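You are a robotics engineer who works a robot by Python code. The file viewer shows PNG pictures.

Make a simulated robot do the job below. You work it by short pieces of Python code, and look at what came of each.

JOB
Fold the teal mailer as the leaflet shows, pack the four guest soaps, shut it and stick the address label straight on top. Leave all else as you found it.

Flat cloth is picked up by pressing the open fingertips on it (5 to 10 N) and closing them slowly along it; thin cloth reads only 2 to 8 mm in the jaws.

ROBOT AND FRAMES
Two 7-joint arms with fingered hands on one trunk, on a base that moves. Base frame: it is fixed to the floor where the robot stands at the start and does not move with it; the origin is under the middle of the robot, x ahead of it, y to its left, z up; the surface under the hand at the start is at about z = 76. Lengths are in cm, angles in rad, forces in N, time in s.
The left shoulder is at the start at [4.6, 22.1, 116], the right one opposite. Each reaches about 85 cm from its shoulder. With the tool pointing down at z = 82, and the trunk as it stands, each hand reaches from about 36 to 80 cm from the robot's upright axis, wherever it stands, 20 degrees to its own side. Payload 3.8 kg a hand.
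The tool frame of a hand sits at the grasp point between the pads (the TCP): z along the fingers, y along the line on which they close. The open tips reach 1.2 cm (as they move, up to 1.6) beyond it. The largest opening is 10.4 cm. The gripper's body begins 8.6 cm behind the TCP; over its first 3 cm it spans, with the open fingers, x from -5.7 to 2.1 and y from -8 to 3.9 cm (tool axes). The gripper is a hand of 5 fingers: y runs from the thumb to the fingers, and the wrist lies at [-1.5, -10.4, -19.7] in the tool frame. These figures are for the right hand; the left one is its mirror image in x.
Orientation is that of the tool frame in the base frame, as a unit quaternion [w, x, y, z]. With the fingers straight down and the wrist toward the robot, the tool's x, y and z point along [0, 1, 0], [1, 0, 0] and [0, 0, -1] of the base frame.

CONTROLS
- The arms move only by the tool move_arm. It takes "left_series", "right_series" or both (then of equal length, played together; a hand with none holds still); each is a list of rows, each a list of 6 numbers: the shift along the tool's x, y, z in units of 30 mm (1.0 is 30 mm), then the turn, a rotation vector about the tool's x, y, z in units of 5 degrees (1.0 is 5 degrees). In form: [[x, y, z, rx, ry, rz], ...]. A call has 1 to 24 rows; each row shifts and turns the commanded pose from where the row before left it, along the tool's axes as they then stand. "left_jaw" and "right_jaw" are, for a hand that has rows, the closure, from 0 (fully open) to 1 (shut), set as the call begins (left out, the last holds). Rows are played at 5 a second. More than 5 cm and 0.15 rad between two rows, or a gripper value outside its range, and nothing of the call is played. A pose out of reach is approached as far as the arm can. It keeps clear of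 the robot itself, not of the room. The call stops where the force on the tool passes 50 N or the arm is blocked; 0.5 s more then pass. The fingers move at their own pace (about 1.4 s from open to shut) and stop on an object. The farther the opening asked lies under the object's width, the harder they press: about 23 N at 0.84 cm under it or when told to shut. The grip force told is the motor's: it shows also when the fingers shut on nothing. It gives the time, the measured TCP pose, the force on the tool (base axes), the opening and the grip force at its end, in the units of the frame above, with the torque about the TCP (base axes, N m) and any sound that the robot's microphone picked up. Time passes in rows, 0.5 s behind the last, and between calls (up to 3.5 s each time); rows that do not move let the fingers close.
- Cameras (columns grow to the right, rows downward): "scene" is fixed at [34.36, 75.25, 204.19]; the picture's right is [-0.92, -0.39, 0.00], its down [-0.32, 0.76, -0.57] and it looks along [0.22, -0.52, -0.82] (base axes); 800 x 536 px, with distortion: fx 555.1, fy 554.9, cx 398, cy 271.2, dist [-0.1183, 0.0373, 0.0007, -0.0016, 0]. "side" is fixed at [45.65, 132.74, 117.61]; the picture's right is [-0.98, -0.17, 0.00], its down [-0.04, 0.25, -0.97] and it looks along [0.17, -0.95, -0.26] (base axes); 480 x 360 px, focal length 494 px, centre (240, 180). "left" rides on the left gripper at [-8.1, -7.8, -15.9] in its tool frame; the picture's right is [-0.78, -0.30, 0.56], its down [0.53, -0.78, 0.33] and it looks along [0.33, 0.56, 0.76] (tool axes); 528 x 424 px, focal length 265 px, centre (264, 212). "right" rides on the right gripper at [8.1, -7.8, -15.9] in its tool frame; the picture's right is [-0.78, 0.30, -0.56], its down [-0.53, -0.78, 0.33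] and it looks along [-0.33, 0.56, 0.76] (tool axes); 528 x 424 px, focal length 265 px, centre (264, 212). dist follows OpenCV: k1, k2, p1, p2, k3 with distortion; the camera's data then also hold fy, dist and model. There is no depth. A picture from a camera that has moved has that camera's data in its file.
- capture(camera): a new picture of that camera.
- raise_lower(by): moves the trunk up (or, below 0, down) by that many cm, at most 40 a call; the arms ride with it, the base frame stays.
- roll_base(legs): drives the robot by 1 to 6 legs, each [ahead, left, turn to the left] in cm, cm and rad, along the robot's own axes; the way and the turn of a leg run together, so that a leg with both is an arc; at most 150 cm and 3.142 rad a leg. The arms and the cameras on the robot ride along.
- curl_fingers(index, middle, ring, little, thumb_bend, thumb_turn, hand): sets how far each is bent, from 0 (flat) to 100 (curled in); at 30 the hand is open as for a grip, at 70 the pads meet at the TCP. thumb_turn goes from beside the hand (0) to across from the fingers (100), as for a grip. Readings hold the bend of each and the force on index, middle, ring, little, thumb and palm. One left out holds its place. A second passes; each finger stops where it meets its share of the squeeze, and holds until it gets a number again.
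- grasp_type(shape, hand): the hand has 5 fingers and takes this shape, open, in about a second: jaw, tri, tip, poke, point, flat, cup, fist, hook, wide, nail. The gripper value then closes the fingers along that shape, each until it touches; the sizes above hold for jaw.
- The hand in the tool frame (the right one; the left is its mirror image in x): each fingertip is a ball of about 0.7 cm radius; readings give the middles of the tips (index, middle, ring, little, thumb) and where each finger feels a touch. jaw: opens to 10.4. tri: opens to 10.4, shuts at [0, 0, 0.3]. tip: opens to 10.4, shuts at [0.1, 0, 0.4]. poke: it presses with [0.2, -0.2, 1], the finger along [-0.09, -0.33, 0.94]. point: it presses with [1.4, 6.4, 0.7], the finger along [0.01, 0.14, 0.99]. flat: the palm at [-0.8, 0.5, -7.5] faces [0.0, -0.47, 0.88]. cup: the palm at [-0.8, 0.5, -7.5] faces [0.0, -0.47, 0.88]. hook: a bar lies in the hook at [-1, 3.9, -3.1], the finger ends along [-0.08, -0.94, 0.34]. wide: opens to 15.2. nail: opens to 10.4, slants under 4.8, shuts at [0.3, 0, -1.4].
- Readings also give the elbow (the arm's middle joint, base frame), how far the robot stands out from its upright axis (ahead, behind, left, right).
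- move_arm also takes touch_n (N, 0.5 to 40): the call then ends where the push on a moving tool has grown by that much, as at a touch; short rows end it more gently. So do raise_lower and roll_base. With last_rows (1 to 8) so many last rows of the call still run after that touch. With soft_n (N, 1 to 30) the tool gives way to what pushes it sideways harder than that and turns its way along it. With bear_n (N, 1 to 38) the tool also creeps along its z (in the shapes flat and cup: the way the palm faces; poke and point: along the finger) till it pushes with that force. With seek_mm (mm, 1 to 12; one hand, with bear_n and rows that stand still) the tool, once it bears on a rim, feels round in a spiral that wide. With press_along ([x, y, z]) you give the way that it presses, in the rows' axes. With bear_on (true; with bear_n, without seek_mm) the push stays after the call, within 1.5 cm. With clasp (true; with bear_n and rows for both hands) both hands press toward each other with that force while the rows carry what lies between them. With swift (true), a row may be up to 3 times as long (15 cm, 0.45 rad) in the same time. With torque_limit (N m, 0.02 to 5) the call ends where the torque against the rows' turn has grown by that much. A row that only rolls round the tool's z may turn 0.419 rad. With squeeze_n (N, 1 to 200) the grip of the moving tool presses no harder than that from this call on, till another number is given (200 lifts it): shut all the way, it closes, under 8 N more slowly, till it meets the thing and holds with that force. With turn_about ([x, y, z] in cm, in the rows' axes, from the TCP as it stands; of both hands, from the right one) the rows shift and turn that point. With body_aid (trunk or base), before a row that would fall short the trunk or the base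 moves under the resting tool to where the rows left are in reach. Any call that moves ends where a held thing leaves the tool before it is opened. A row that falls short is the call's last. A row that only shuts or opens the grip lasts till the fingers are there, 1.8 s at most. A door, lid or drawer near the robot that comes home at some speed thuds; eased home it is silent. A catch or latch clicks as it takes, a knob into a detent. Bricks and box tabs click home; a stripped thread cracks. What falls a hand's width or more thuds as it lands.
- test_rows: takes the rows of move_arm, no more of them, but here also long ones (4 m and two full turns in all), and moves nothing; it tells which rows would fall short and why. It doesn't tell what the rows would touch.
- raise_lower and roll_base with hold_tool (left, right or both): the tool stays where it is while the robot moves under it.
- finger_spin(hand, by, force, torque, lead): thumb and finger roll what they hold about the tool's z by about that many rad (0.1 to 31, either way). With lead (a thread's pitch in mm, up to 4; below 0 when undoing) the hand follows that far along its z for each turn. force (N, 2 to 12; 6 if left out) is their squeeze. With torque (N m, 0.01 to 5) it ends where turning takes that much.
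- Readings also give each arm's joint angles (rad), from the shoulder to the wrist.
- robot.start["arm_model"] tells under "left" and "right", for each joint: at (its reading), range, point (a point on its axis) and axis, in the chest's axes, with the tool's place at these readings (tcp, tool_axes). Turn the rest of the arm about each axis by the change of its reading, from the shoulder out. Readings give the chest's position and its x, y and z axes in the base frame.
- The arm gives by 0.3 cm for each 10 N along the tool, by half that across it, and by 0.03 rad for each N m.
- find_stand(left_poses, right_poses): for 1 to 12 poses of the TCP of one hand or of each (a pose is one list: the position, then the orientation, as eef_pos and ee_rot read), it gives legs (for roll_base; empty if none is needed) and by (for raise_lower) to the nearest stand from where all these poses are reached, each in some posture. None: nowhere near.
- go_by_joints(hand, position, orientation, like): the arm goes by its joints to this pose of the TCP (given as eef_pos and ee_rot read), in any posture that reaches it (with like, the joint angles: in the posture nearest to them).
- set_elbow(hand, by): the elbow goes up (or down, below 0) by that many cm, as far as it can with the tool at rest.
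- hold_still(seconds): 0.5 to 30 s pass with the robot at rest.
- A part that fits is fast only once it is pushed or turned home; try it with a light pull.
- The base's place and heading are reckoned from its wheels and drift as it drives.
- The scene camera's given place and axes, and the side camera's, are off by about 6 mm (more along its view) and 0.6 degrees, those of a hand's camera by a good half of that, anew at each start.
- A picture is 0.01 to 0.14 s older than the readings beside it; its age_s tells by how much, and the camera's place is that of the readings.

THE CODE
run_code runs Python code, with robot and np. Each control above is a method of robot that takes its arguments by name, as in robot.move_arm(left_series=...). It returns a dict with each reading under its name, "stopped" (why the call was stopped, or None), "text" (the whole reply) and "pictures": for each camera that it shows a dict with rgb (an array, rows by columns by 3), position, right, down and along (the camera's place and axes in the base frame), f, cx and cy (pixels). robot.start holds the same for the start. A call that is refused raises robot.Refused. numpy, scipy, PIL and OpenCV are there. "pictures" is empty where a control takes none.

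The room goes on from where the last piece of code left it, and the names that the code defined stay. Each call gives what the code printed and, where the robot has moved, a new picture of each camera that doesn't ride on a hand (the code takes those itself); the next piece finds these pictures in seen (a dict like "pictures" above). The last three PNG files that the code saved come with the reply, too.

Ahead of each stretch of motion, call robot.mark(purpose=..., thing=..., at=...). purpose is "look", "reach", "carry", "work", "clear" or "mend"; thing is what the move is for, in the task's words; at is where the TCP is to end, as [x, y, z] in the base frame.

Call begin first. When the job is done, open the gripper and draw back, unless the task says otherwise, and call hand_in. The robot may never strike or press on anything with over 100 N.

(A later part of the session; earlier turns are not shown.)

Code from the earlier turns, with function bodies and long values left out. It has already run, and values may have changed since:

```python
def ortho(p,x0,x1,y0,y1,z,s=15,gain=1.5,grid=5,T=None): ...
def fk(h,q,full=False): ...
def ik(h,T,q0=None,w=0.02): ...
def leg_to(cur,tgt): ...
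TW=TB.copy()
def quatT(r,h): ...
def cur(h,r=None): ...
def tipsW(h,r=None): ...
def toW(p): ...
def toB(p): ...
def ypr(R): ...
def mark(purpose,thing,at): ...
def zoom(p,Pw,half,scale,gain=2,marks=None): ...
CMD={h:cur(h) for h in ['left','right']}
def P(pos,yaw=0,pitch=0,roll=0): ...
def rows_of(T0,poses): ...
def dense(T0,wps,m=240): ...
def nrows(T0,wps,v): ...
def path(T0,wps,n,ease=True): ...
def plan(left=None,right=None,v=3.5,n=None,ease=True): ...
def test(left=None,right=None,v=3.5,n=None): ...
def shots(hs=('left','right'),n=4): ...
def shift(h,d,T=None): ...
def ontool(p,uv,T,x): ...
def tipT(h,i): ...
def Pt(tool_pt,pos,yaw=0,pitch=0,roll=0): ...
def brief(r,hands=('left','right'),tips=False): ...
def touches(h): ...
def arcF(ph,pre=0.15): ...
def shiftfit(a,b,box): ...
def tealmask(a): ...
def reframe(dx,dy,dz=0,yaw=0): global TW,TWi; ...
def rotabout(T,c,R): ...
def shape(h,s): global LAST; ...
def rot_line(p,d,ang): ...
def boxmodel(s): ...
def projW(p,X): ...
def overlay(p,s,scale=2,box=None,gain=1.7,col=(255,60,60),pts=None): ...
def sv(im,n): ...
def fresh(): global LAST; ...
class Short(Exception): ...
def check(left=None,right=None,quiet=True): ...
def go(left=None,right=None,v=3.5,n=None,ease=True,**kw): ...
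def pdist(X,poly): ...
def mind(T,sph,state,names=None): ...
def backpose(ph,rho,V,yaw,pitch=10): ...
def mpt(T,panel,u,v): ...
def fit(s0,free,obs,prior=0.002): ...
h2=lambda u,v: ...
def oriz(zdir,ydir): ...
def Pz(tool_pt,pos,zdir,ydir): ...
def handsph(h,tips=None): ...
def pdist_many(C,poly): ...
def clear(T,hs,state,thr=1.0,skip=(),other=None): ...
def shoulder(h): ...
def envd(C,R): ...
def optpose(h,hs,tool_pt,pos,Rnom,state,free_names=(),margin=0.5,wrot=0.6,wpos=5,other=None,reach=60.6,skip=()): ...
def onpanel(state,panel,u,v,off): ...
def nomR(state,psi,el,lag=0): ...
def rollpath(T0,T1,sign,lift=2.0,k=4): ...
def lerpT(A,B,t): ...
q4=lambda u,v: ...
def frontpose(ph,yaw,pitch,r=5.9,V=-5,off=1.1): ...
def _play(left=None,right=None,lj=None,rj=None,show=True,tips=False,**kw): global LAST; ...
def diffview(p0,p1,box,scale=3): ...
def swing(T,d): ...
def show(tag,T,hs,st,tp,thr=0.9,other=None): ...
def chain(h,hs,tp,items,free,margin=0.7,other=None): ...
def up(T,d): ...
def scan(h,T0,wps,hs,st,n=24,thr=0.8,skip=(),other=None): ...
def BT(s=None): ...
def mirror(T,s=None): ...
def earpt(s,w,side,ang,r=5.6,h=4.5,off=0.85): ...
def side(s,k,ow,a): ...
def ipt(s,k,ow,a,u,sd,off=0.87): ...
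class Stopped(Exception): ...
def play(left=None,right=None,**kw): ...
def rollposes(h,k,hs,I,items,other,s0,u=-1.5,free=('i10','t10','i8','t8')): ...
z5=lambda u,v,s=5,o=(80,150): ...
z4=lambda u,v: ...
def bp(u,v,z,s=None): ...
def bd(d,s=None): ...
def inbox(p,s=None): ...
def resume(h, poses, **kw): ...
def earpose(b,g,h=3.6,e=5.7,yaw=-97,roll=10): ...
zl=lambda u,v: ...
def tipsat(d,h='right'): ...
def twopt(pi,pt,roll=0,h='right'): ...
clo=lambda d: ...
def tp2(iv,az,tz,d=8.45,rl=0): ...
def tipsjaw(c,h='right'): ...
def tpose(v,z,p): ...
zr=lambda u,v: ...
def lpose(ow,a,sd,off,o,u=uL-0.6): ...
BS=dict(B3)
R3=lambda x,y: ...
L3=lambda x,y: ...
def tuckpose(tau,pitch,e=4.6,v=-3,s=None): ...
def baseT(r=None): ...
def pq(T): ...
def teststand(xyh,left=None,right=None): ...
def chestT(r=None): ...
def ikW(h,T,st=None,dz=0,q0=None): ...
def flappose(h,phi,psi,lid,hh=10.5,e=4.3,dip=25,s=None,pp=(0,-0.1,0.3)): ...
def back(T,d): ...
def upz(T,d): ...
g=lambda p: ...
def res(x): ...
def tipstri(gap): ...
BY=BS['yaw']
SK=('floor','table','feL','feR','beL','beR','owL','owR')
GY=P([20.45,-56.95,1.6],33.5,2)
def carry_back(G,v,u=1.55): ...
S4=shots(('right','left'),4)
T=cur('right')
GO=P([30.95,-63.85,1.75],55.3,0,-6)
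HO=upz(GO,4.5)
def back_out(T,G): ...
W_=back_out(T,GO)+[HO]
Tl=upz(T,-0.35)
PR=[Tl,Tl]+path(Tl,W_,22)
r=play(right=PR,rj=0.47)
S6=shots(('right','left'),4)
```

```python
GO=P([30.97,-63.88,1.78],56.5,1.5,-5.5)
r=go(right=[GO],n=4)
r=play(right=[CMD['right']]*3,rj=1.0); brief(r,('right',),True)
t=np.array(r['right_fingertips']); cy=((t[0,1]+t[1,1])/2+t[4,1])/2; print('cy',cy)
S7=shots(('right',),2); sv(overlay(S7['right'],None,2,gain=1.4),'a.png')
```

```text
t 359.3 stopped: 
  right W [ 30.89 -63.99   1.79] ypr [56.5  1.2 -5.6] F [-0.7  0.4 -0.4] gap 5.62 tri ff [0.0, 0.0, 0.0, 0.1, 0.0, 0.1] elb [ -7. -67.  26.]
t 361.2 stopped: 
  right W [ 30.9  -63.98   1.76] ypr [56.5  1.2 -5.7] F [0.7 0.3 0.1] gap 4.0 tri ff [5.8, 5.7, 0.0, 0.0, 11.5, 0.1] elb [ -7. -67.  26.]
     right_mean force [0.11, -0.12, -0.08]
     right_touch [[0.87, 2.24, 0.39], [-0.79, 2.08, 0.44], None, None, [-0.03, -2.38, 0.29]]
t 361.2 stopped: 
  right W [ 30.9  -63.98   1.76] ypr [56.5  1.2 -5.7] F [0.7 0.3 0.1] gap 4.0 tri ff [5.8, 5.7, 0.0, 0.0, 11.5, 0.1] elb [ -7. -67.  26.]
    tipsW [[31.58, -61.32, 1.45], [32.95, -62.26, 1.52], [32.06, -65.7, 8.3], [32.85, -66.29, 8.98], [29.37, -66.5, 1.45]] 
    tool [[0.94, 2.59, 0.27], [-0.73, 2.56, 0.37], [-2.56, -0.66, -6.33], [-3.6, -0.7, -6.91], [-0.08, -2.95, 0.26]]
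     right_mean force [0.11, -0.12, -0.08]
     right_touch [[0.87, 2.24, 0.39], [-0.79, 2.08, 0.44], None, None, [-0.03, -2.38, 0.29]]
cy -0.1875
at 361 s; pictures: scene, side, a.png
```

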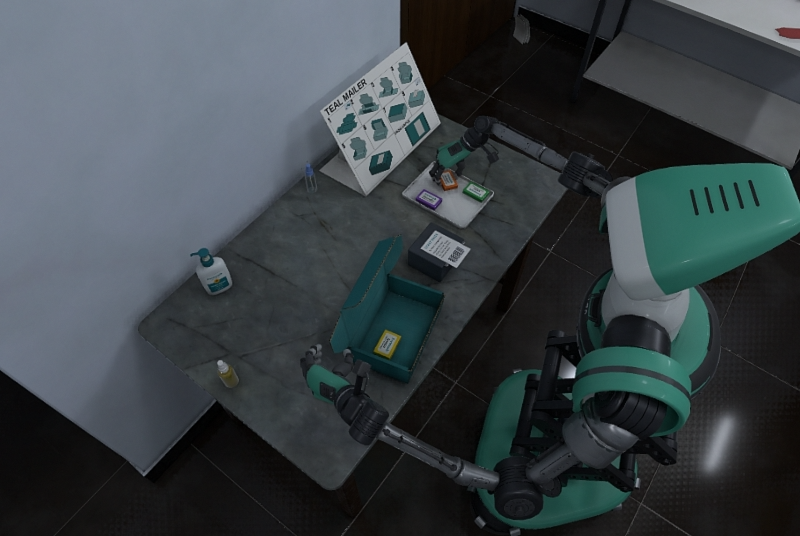

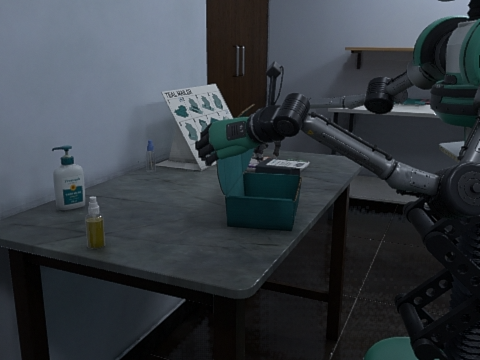

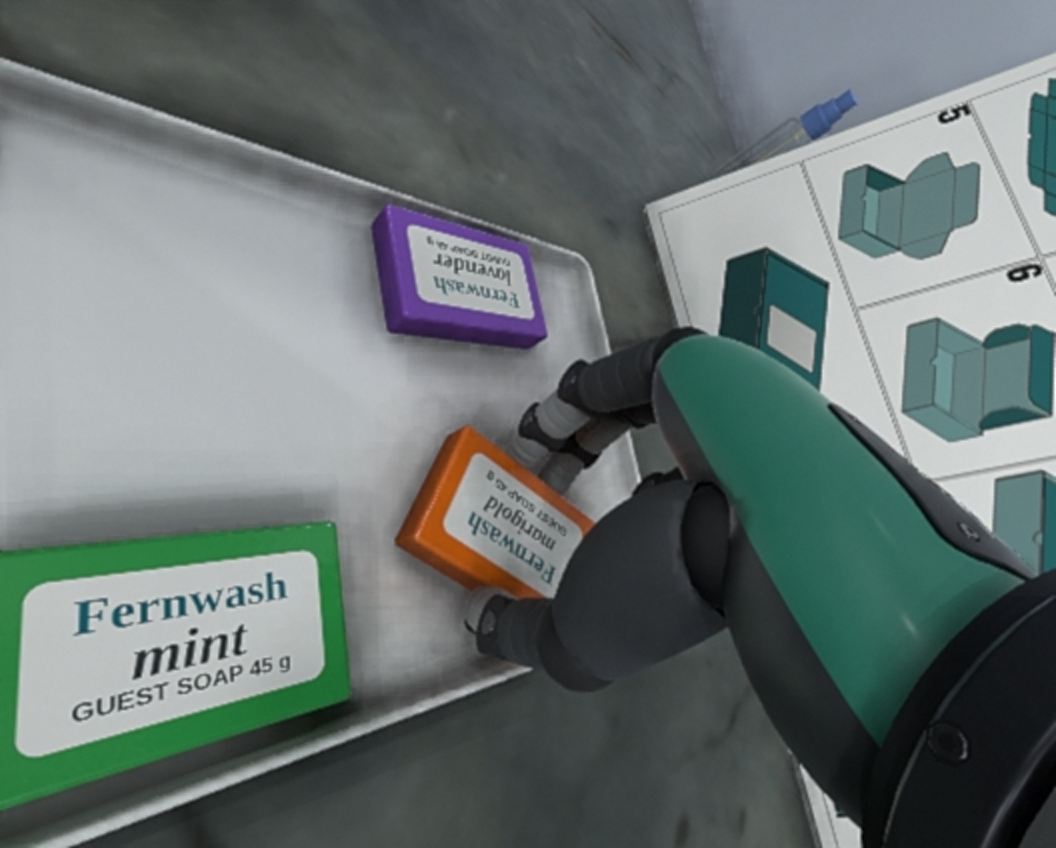

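```python
CMD['right']=cur('right'); G=cur('right')
W_=[upz(G,3.5),P([17,-48,11.5],38,2,-5.5),P(bp(-2.3,-15,11.5,BS),BY+2,3,-5.5),P(bp(0.7,-5.5,9.8,BS),BY,3,-5.5),P(bp(1.6,-4.3,5,BS),BY,3,-5.5),P(bp(1.65,-4.3,1.45,BS),BY,3,-5.5)]
W_[0][0,3]-=0.6
scan('right',G,W_,handsph('right'),BS,40,0.6,skip=SK)
mark('carry','marigold guest soap',W_[-1][:3,3])
r=go(right=W_,n=23); brief(r,('right',),True)
S8=shots(('right','left'),3); sv(overlay(S8['right'],BS,2,gain=1.6),'a.png'); sv(overlay(S8['left'],BS,2,gain=1.6),'b.png')
```

```text
(right off plan by 0.37)
t 366.3 stopped: 
  right W [ 12.17 -16.3    1.99] ypr [14.4  3.2 -5.4] F [ 1.  -0.  -0.1] gap 3.97 tri ff [5.6, 5.6, 0.0, 0.0, 11.1, 0.0] elb [-10. -50.  17.]
     right_touch [[0.93, 2.19, 0.41], [-0.72, 2.06, 0.43], None, None, [0.02, -2.43, 0.3]]
t 366.3 stopped: 
  right W [ 12.17 -16.3    1.99] ypr [14.4  3.2 -5.4] F [ 1.  -0.  -0.1] gap 3.97 tri ff [5.6, 5.6, 0.0, 0.0, 11.1, 0.0] elb [-10. -50.  17.]
    tipsW [[14.46, -14.76, 1.78], [14.86, -16.38, 1.83], [11.72, -18.35, 8.7], [12.0, -19.46, 9.28], [9.36, -17.14, 1.58]] 
    tool [[0.94, 2.59, 0.27], [-0.73, 2.56, 0.37], [-2.5, -0.58, -6.55], [-3.7, -0.56, -7.01], [-0.08, -2.95, 0.26]]
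     right_touch [[0.93, 2.19, 0.41], [-0.72, 2.06, 0.43], None, None, [0.02, -2.43, 0.3]]
at 366 s; pictures: scene, side, a.png, b.png
```

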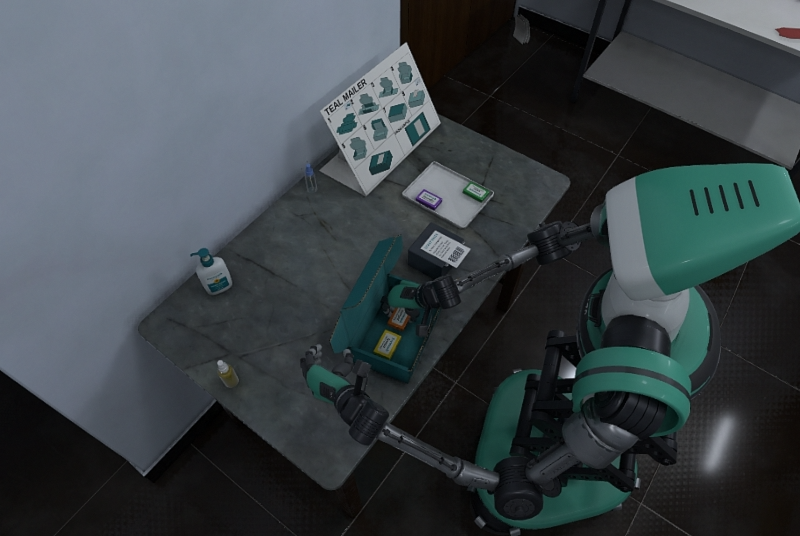

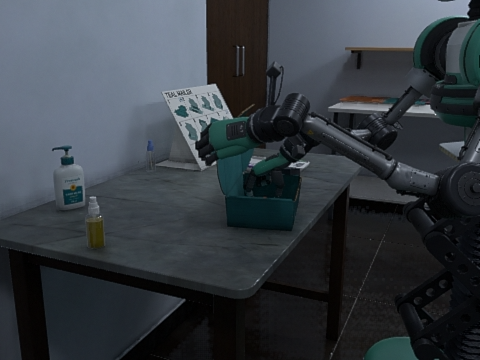

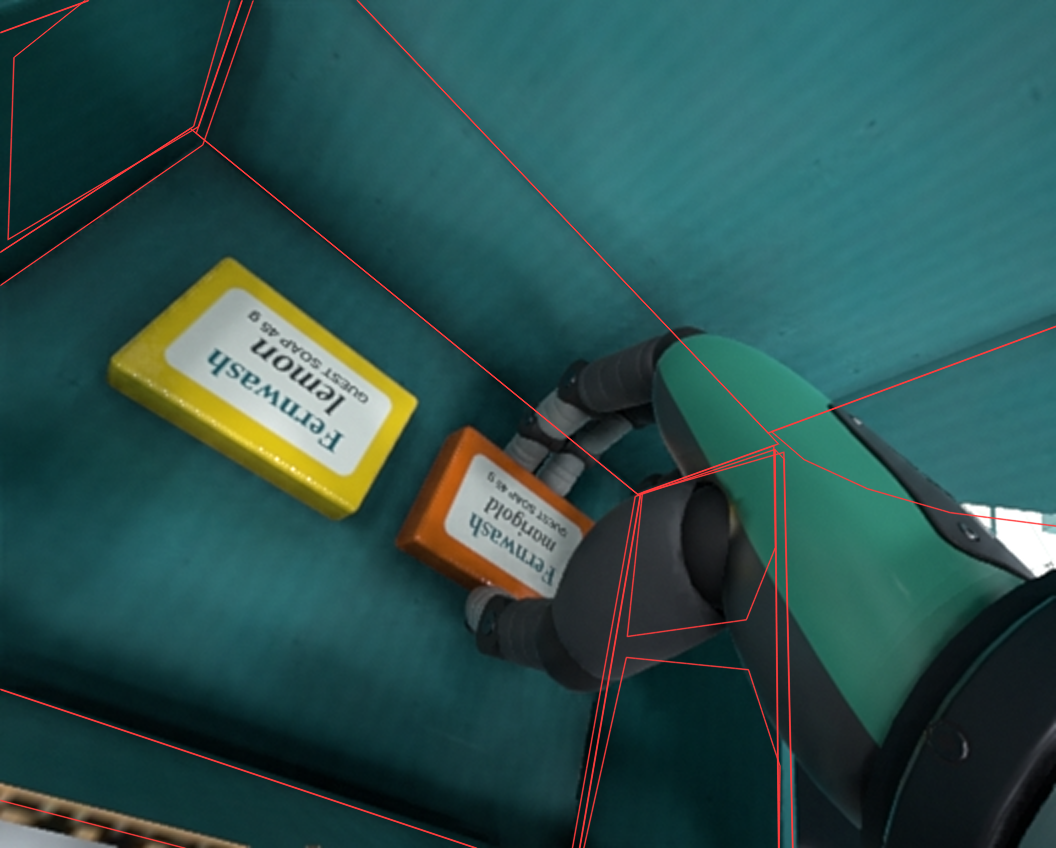

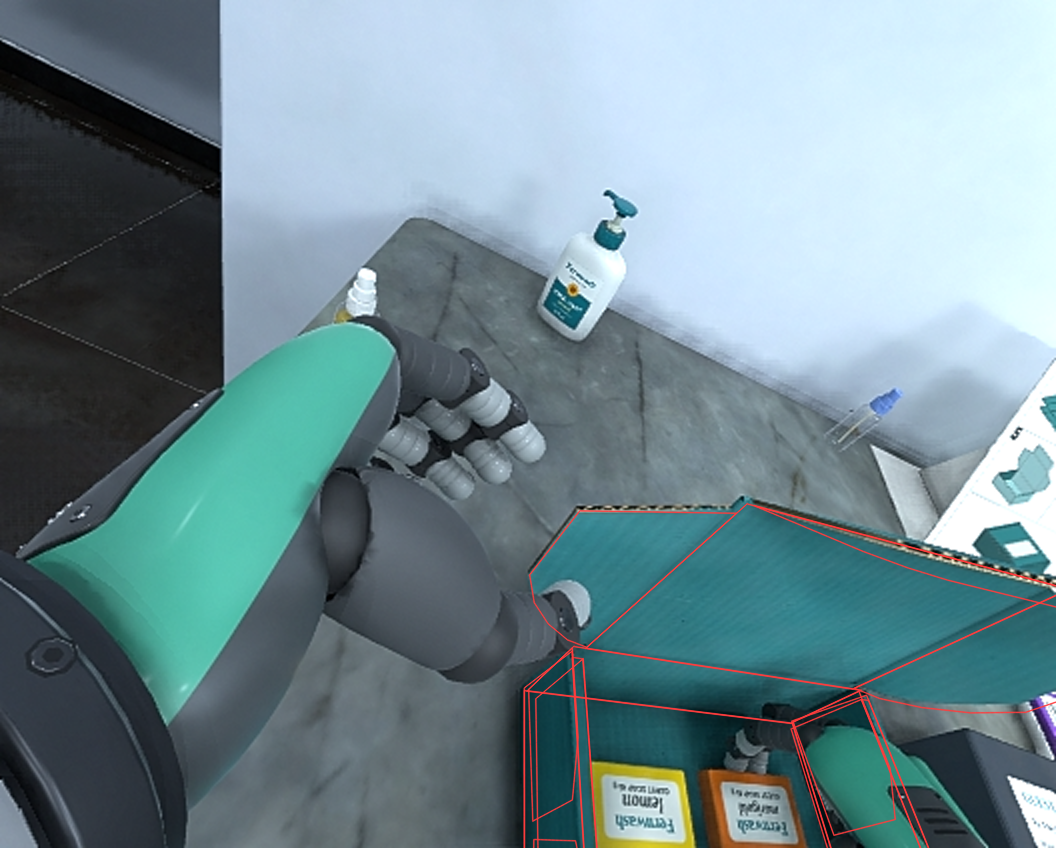

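```python
CMD['right']=cur('right'); T=cur('right')
GP=P([30.4,-54.2,1.85],2.5,2,-2)
HP=upz(GP,5); HP[:3,3]+=[-1.5,1.2,0]
W_=[upz(T,3),P(bp(0.4,-5.3,9.5,BS),BY,3,-5),P(bp(-2.3,-15,11.2,BS),BY,3,-4),P([18,-43,11.5],8,2,-2),HP]
scan('right',T,W_,handsph('right',tipstri(5.6)),BS,40,0.5,skip=SK)
Tl=upz(T,-0.35); PR=[Tl,Tl]+path(Tl,W_,19)
mark('reach','lavender guest soap',GP[:3,3])
r=play(right=PR,rj=0.47)
r=go(right=[upz(GP,2.5),GP],n=5,rj=0.19)
S9=shots(('right','left'),3); sv(overlay(S9['right'],None,2,gain=1.4),'a.png'); sv(overlay(S9['left'],BS,2,gain=1.6),'b.png'); brief(r,('right',),True)
```

```text
0 [ 12.2 -16.3   3.3] {'back': 'm5 0.3', 'lid': 'm5 0.4'}
1 [ 12.2 -16.3   4.6] {'lid': 'm5 0.4'}
t 370.9 stopped: 
  right W [ 28.93 -52.79   6.71] ypr [ 2.7  1.5 -2.1] F [0.2 0.4 0.4] gap 5.46 tri ff [0.0, 0.1, 0.0, 0.0, 0.1, 0.1] elb [-12. -69.  23.]
t 372.3 stopped: 
  right W [ 30.15 -54.25   1.82] ypr [ 2.2  2.  -1.9] F [-0.1  0.1  0. ] gap 8.48 tri ff [0.0, 0.1, 0.0, 0.0, 0.0, 0.0] elb [-11. -67.  22.]
t 372.3 stopped: 
  right W [ 30.15 -54.25   1.82] ypr [ 2.2  2.  -1.9] F [-0.1  0.1  0. ] gap 8.48 tri ff [0.0, 0.1, 0.0, 0.0, 0.0, 0.0] elb [-11. -67.  22.]
    tipsW [[35.03, -53.11, 1.59], [35.07, -54.92, 1.61], [29.31, -56.61, 7.43], [29.24, -57.61, 8.07], [25.11, -54.48, 1.35]] 
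    tool [[0.96, 4.91, 0.37], [-0.85, 4.88, 0.41], [-2.51, -0.73, -5.56], [-3.53, -0.82, -6.17], [-0.02, -5.06, 0.29]]
at 372 s; pictures: scene, side, a.png, b.png
```

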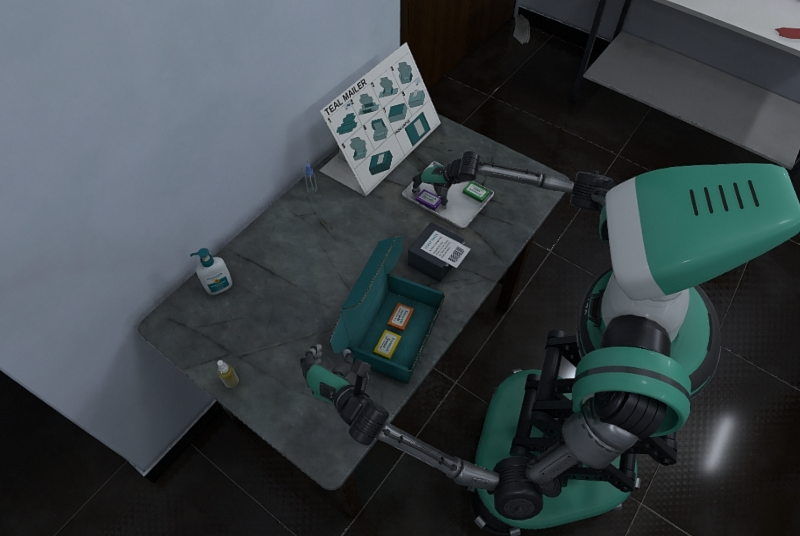

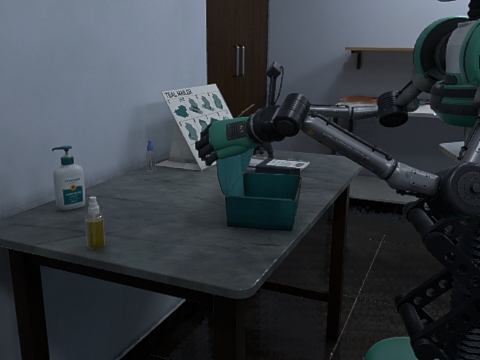

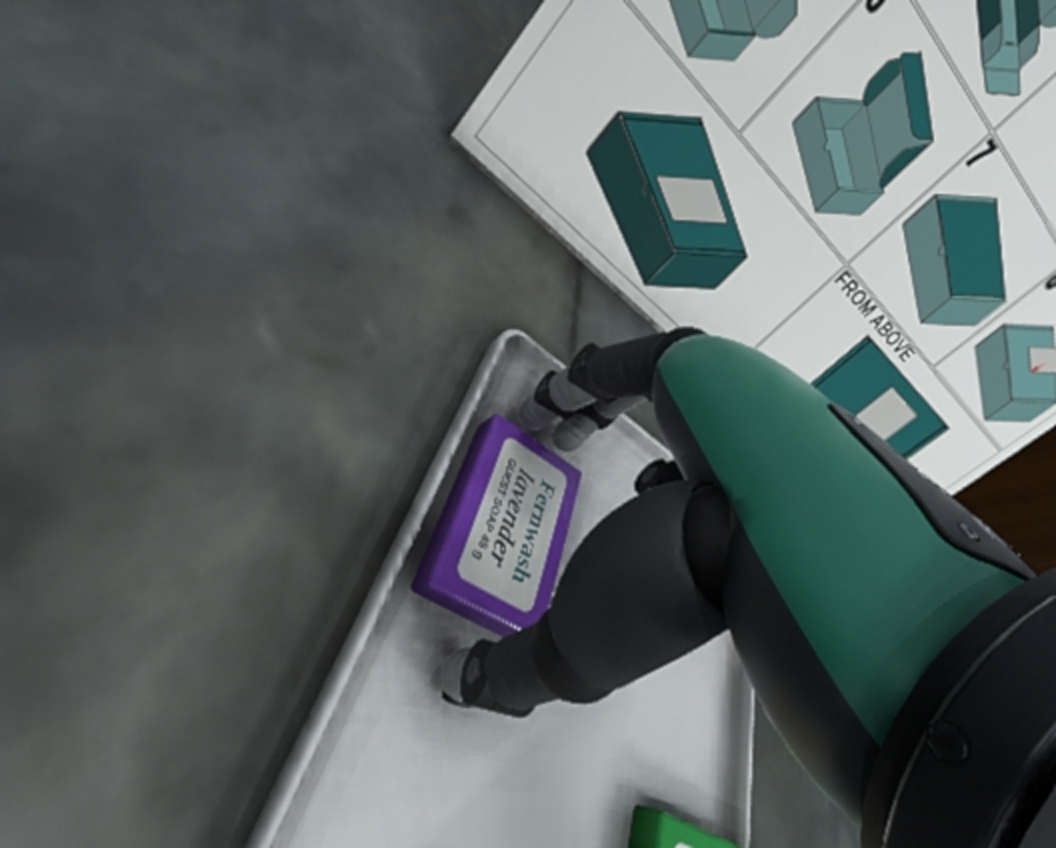

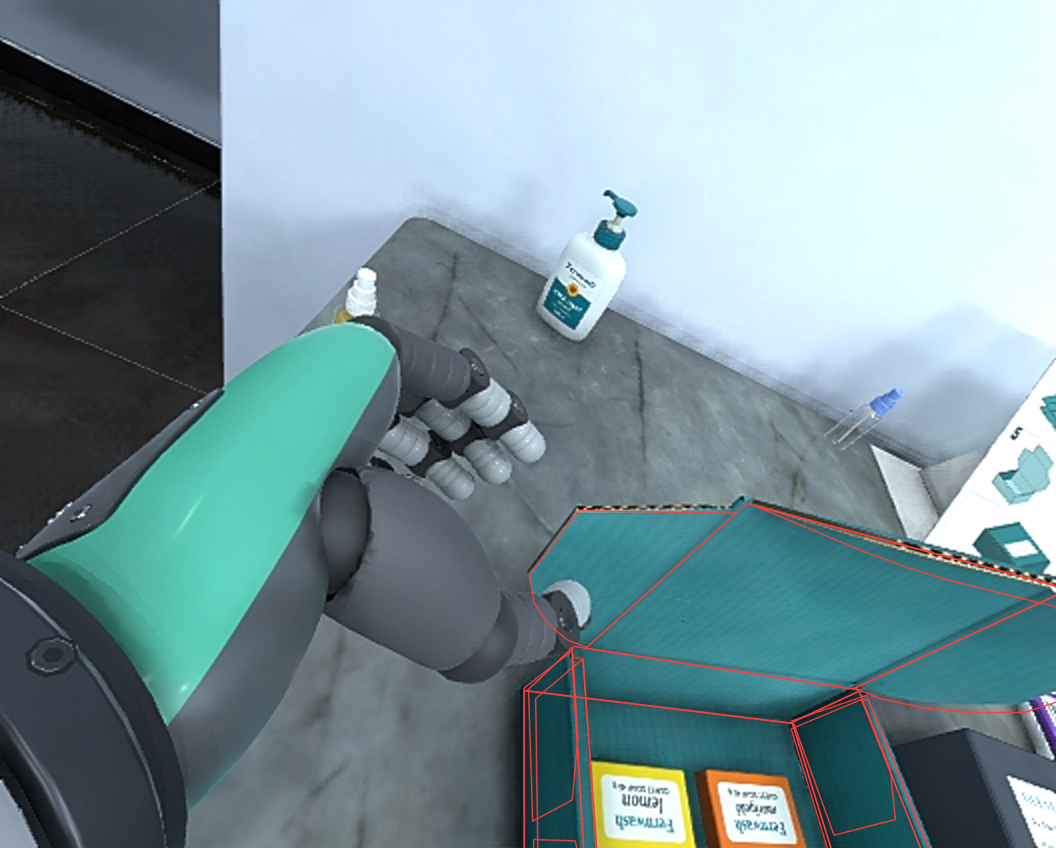

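```python
r=go(right=[P([30.4,-54.25,1.72],2.4,0.8,-1.5)],n=3,ease=False,rj=1.0); brief(r,('right',),True)
t=np.array(r['right_fingertips']); cy=((t[0,1]+t[1,1])/2+t[4,1])/2; print('cy',cy)
S10=shots(('right',),2); sv(overlay(S10['right'],None,2,gain=1.4),'a.png')
sv(ortho(S9['left'],-2,9,-12,12,1.55,s=35,gain=1.8,T=TW@BT(BS),grid=2),'b.png')
for v,pi in ((4.0,0),(4.3,3),(4.6,5),(4.9,7)):
    print(v,pi,clear(P(bp(-3.3,v,1.5,BS),BY+90,pi,-1.5),handsph('right',tipstri(7.5)),BS,1.5,skip=SK))
```

```text
t 373.4 stopped: 
  right W [ 30.57 -54.22   1.82] ypr [ 2.3  1.  -1.3] F [-0.3  0.  -0.3] gap 6.78 tri ff [1.1, 0.3, 0.0, 0.1, 1.1, 0.0] elb [-11. -67.  22.]
     right_touch [[0.82, 3.42, 0.34], None, None, None, [-0.05, -3.55, 0.31]]
t 373.4 stopped: 
  right W [ 30.57 -54.22   1.82] ypr [ 2.3  1.  -1.3] F [-0.3  0.  -0.3] gap 6.78 tri ff [1.1, 0.3, 0.0, 0.1, 1.1, 0.0] elb [-11. -67.  22.]
    tipsW [[34.46, -53.19, 1.45], [34.58, -54.98, 1.47], [29.84, -56.63, 7.42], [29.78, -57.64, 8.05], [26.27, -54.35, 1.48]] 
    tool [[0.88, 3.92, 0.42], [-0.92, 3.96, 0.44], [-2.51, -0.73, -5.56], [-3.53, -0.82, -6.17], [0.05, -4.31, 0.26]]
     right_touch [[0.82, 3.42, 0.34], None, None, None, [-0.05, -3.55, 0.31]]
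cy -0.18499999999999983
4.0 0 {'spL': 'm4 0.8', 'iwL': 'm5 0.2'}
4.3 3 {'spL': 'm4 0.6', 'iwL': 'm5 0.1'}
4.6 5 {'spL': 'm4 0.5', 'iwL': 'm5 -0.0'}
4.9 7 {'spL': 'm4 0.3', 'iwL': 'm5 -0.2'}
at 373 s; pictures: scene, side, a.png, b.png
```

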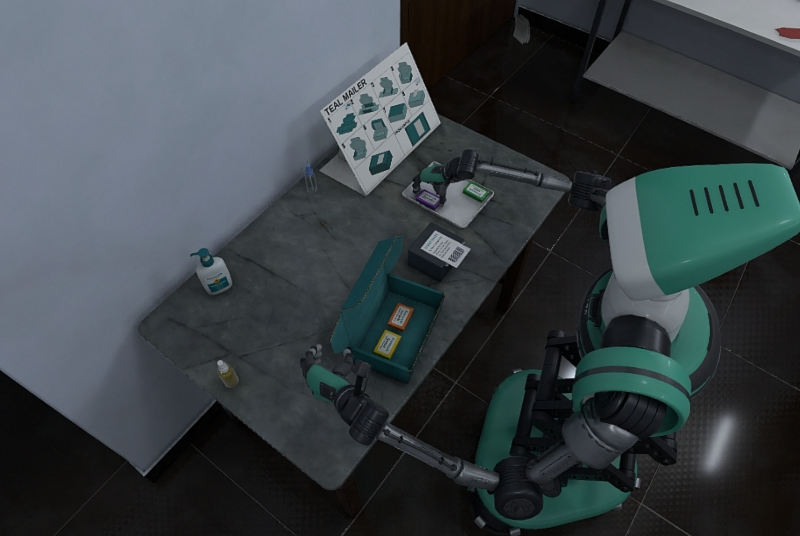

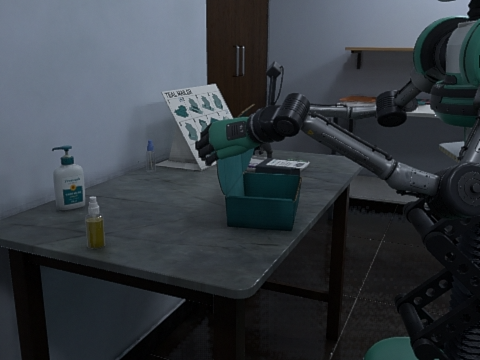

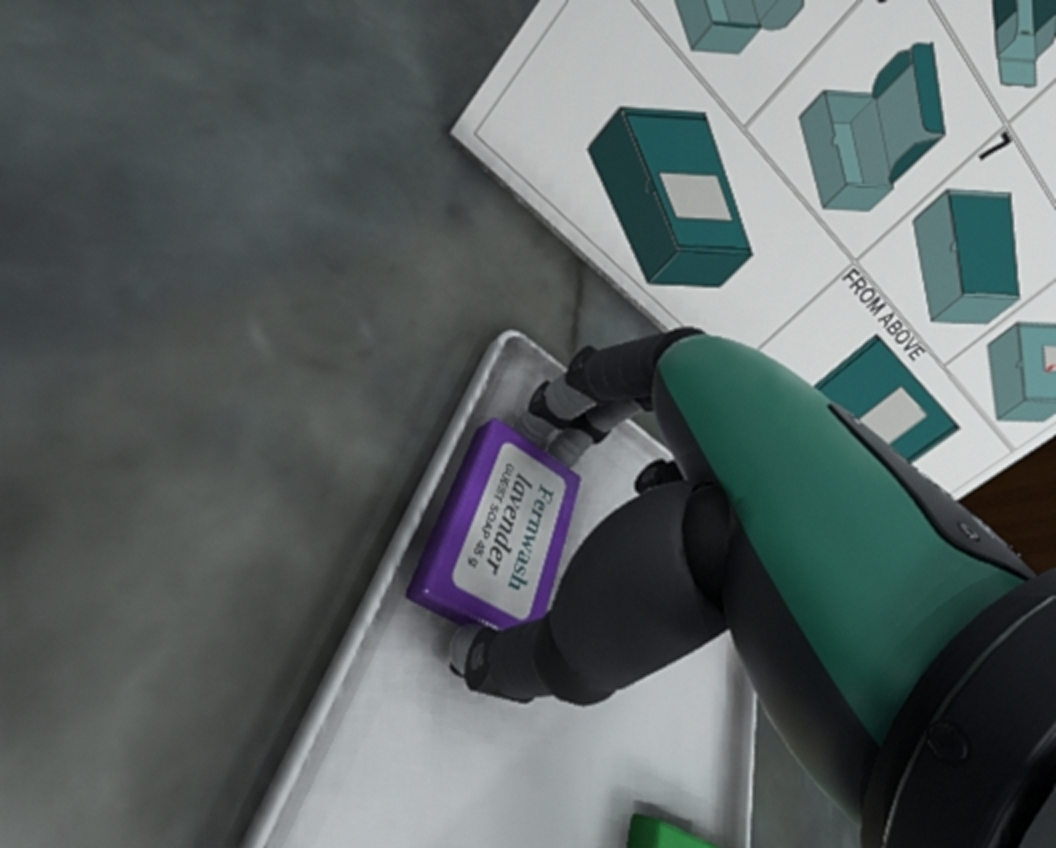

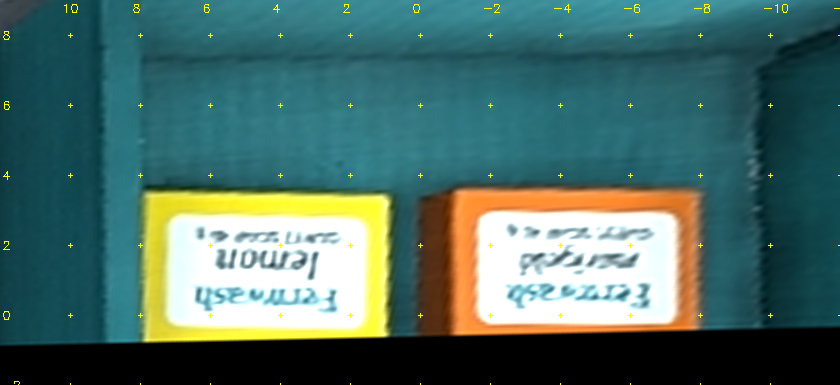

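```python
CMD['right']=cur('right'); G=cur('right')
W_=[upz(G,3.5),P([19,-43,11.8],35,1,-1.5),P(bp(-3.6,-14,11.5,BS),BY+70,2,-1.5),P(bp(-3.65,2.5,9.8,BS),BY+88,3,-1.5),P(bp(-3.65,4.2,5,BS),BY+90,4,-1.5),P(bp(-3.65,4.45,1.5,BS),BY+90,4,-1.5)]
scan('right',G,W_,handsph('right'),BS,40,0.6,skip=SK,other=(cur('left'),handsph('left')))
mark('carry','lavender guest soap',W_[-1][:3,3])
r=play(right=path(G,W_,24)); brief(r,('right',),True)
S11=shots(('right','left'),3); sv(overlay(S11['right'],BS,2,gain=1.6),'a.png'); sv(overlay(S11['left'],BS,2,gain=1.6),'b.png')
```

```text
38 [ 4.8 -9.1  3.5] {'spL': 'm5 0.4', 'iwL': 'm5 0.4'}
39 [ 4.8 -9.   1.7] {'iwL': 'm5 0.3'}
t 378.6 stopped: 
  right W [ 4.47 -9.04  1.73] ypr [104.    3.7  -1.5] F [-0.1 -0.5  6.2] gap 6.45 tri ff [5.2, 6.2, 0.0, 0.0, 12.5, 0.1] elb [ -8. -49.  19.]
     right_touch [[0.85, 3.51, 0.4], [-0.89, 3.51, 0.45], None, None, [0.04, -3.51, 0.37]]
t 378.6 stopped: 
  right W [ 4.47 -9.04  1.73] ypr [104.    3.7  -1.5] F [-0.1 -0.5  6.2] gap 6.45 tri ff [5.2, 6.2, 0.0, 0.0, 12.5, 0.1] elb [ -8. -49.  19.]
    tipsW [[2.67, -5.43, 1.54], [4.41, -4.96, 1.57], [6.99, -9.41, 8.36], [8.12, -9.13, 8.93], [5.39, -12.92, 1.16]] 
    tool [[0.88, 3.92, 0.42], [-0.92, 3.96, 0.44], [-2.52, -0.54, -6.62], [-3.7, -0.51, -7.16], [0.07, -4.01, 0.31]]
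     right_touch [[0.85, 3.51, 0.4], [-0.89, 3.51, 0.45], None, None, [0.04, -3.51, 0.37]]
at 379 s; pictures: scene, side, a.png, b.png
```

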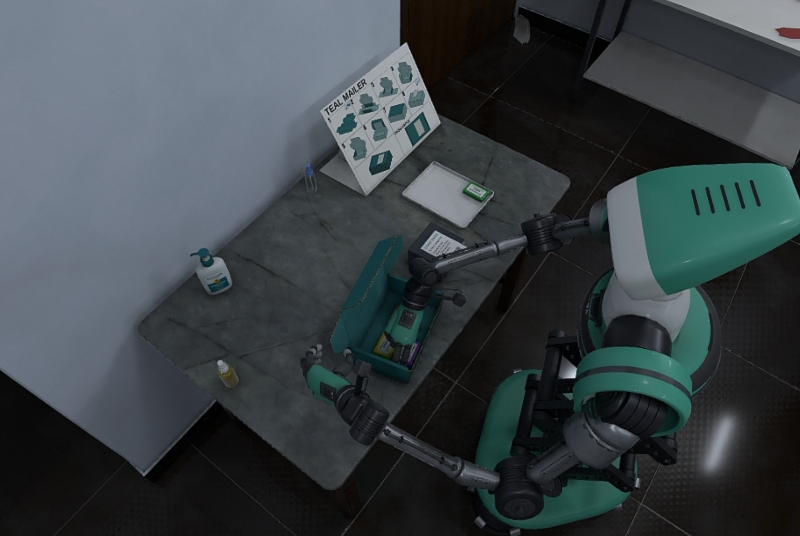

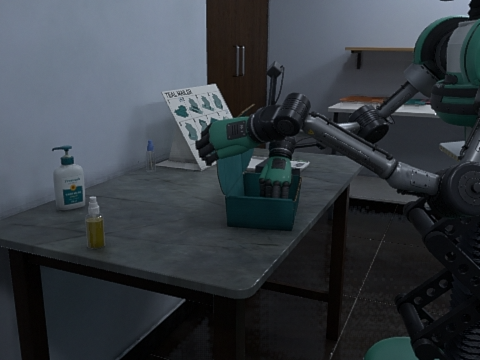

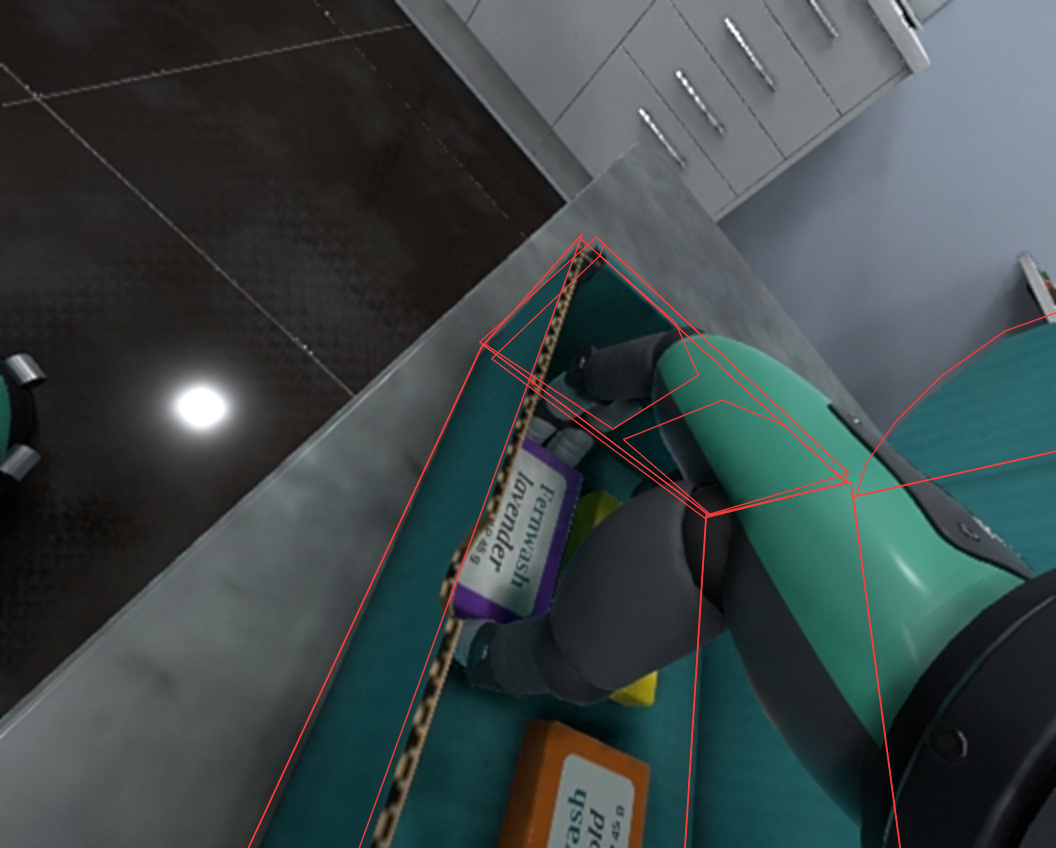

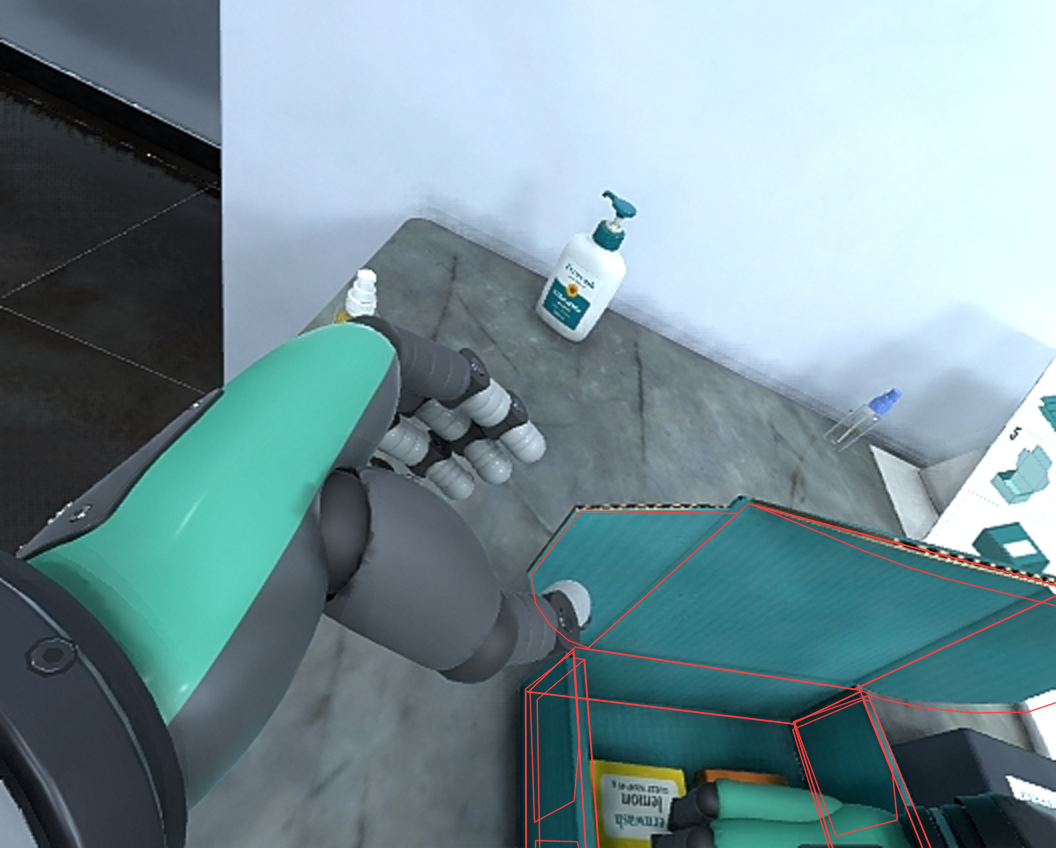

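```python
T=cur('right'); CMD['right']=upz(T,-0.18)
TH=np.array([0,-5.06,0.29])
HG=Pt(TH,[15.8,-65.85,6.0],0.7,-1,-1.5)
W_=[upz(T,3),P(bp(-3.9,2.8,9.5,BS),BY+88,3,-1.5),P(bp(-3.8,-14,11.3,BS),BY+68,2,-1.5),P([16,-50,11.3],25,0,-1.5),HG]
scan('right',T,W_,handsph('right',tipstri(7.5)),BS,40,0.5,skip=SK)
Tl=upz(T,0.05); PR=[Tl]+path(Tl,W_,23)
mark('reach','mint guest soap',[22,-65.85,1.7])
r=play(right=PR,rj=0.27); brief(r,('right',),True)
S12=shots(('right','scene'),4); sv(overlay(S12['right'],None,2,gain=1.4),'a.png'); sv(ortho(S12['right'],12,30,-73,-57,1.8,s=50,gain=1.3,T=TW,grid=2),'b.png')
```

```text
0 [ 4.5 -9.   3.6] {'spL': 'm5 -0.0', 'iwL': 'm5 -0.0'}
1 [ 4.5 -9.1  5.4] {'spL': 'm7 0.1', 'iwL': 'm7 0.1'}
   (right off plan by 0.51)
t 383.9 stopped: 
  right W [ 21.32 -65.84   5.97] ypr [ 1.2 -1.1 -1.2] F [0.7 0.8 0. ] gap 7.6 tri ff [0.0, 0.0, 0.0, 0.0, 0.0, 0.0] elb [-20. -76.  29.]
t 383.9 stopped: 
  right W [ 21.32 -65.84   5.97] ypr [ 1.2 -1.1 -1.2] F [0.7 0.8 0. ] gap 7.6 tri ff [0.0, 0.0, 0.0, 0.0, 0.0, 0.0] elb [-20. -76.  29.]
    tipsW [[25.85, -64.82, 5.42], [25.84, -66.59, 5.58], [20.8, -68.19, 11.6], [20.61, -69.29, 12.21], [16.72, -65.9, 5.76]] 
    tool [[0.93, 4.56, 0.44], [-0.84, 4.51, 0.32], [-2.46, -0.67, -5.57], [-3.56, -0.9, -6.15], [0.04, -4.59, 0.3]]
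at 384 s; pictures: scene, side, a.png, b.png
```

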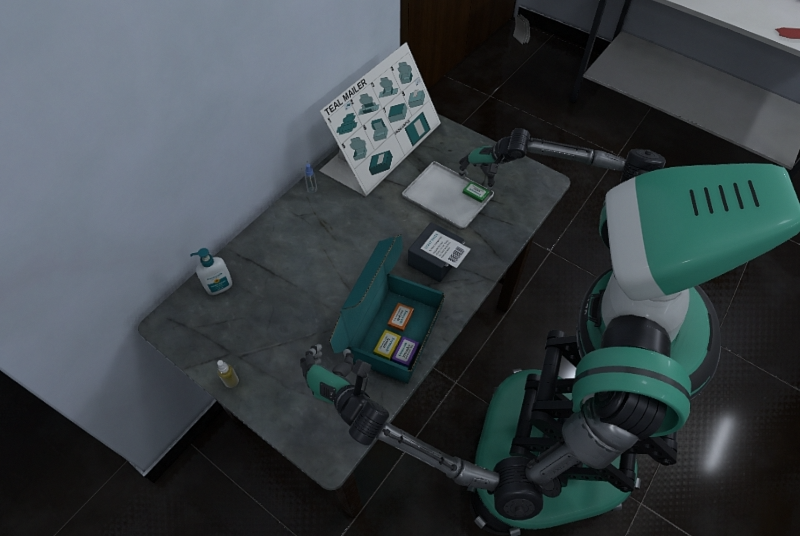

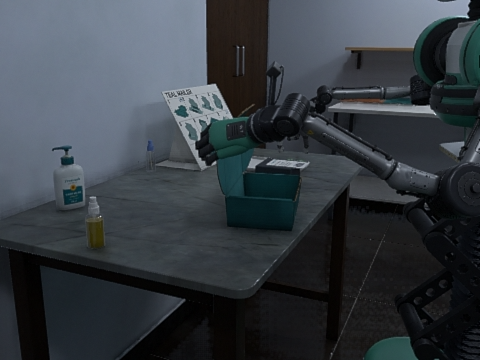

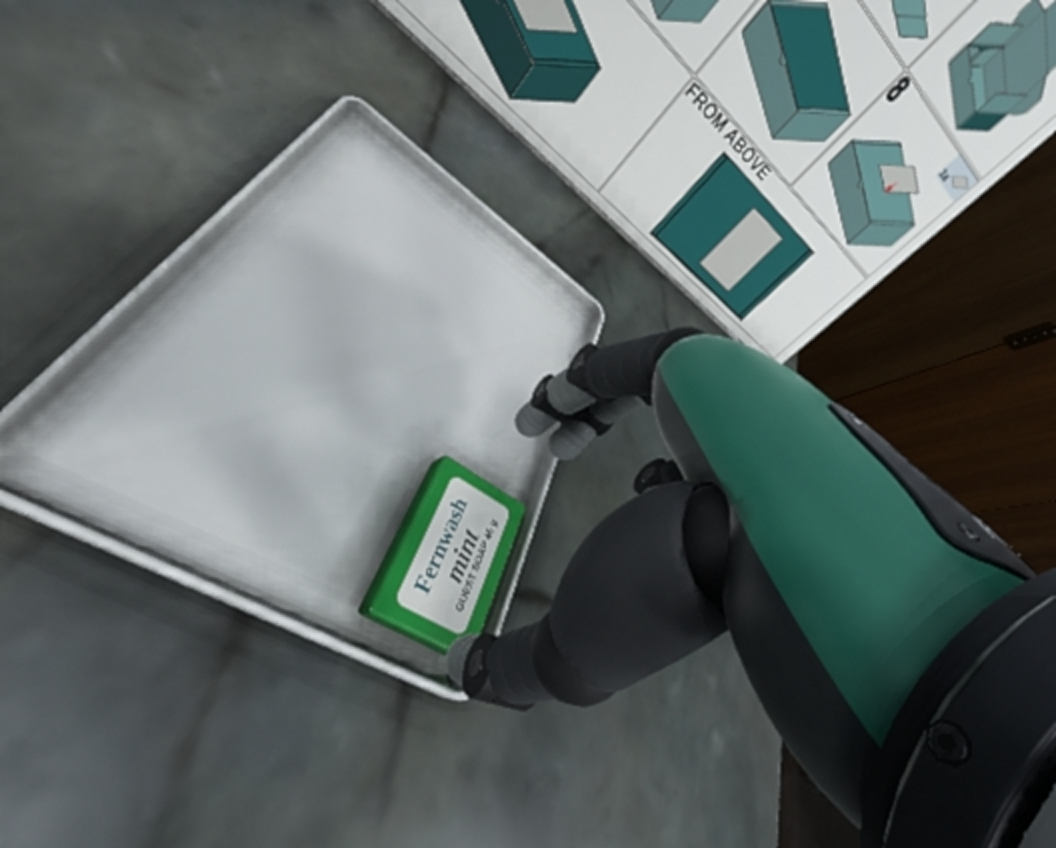

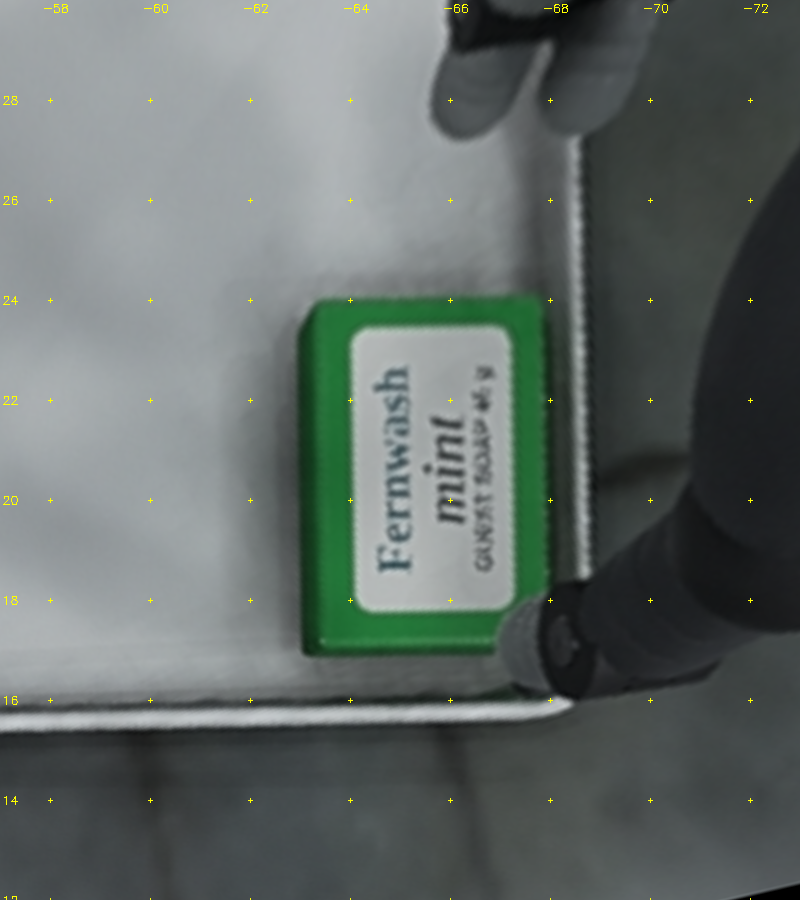

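```python
CMD['right']=cur('right')
pts=[(16.1,3.2),(16.3,2.4),(16.75,2.0),(17.3,1.62),(17.6,1.48)]
W_=[Pt(TH,[u,-65.6,z],0.8,-1,-1.5) for u,z in pts]
r=play(right=[lerpT(CMD['right'],W_[0],0.4)]+W_,rj=0.19); brief(r,('right',),True)
S13=shots(('right',),3); sv(overlay(S13['right'],None,2,gain=1.4),'a.png')
```

```text
(right off plan by 0.43)
t 385.5 stopped: 
  right W [ 22.66 -65.3    2.05] ypr [ 0.6 -1.5 -1.6] F [-2.3 -0.7  7.6] gap 8.68 tri ff [0.0, 0.1, 0.0, 0.1, 7.8, 0.1] elb [-19. -75.  27.]
     right_touch [None, None, None, None, [0.34, -6.36, 0.9]]
t 385.5 stopped: 
  right W [ 22.66 -65.3    2.05] ypr [ 0.6 -1.5 -1.6] F [-2.3 -0.7  7.6] gap 8.68 tri ff [0.0, 0.1, 0.0, 0.1, 7.8, 0.1] elb [-19. -75.  27.]
    tipsW [[27.48, -64.44, 1.45], [27.54, -66.07, 1.51], [22.17, -67.61, 7.7], [21.97, -68.7, 8.32], [17.01, -65.38, 2.02]] 
    tool [[0.82, 4.84, 0.45], [-0.81, 4.88, 0.43], [-2.46, -0.67, -5.57], [-3.56, -0.9, -6.15], [-0.01, -5.65, 0.18]]
     right_touch [None, None, None, None, [0.34, -6.36, 0.9]]
at 386 s; pictures: scene, side, a.png
```

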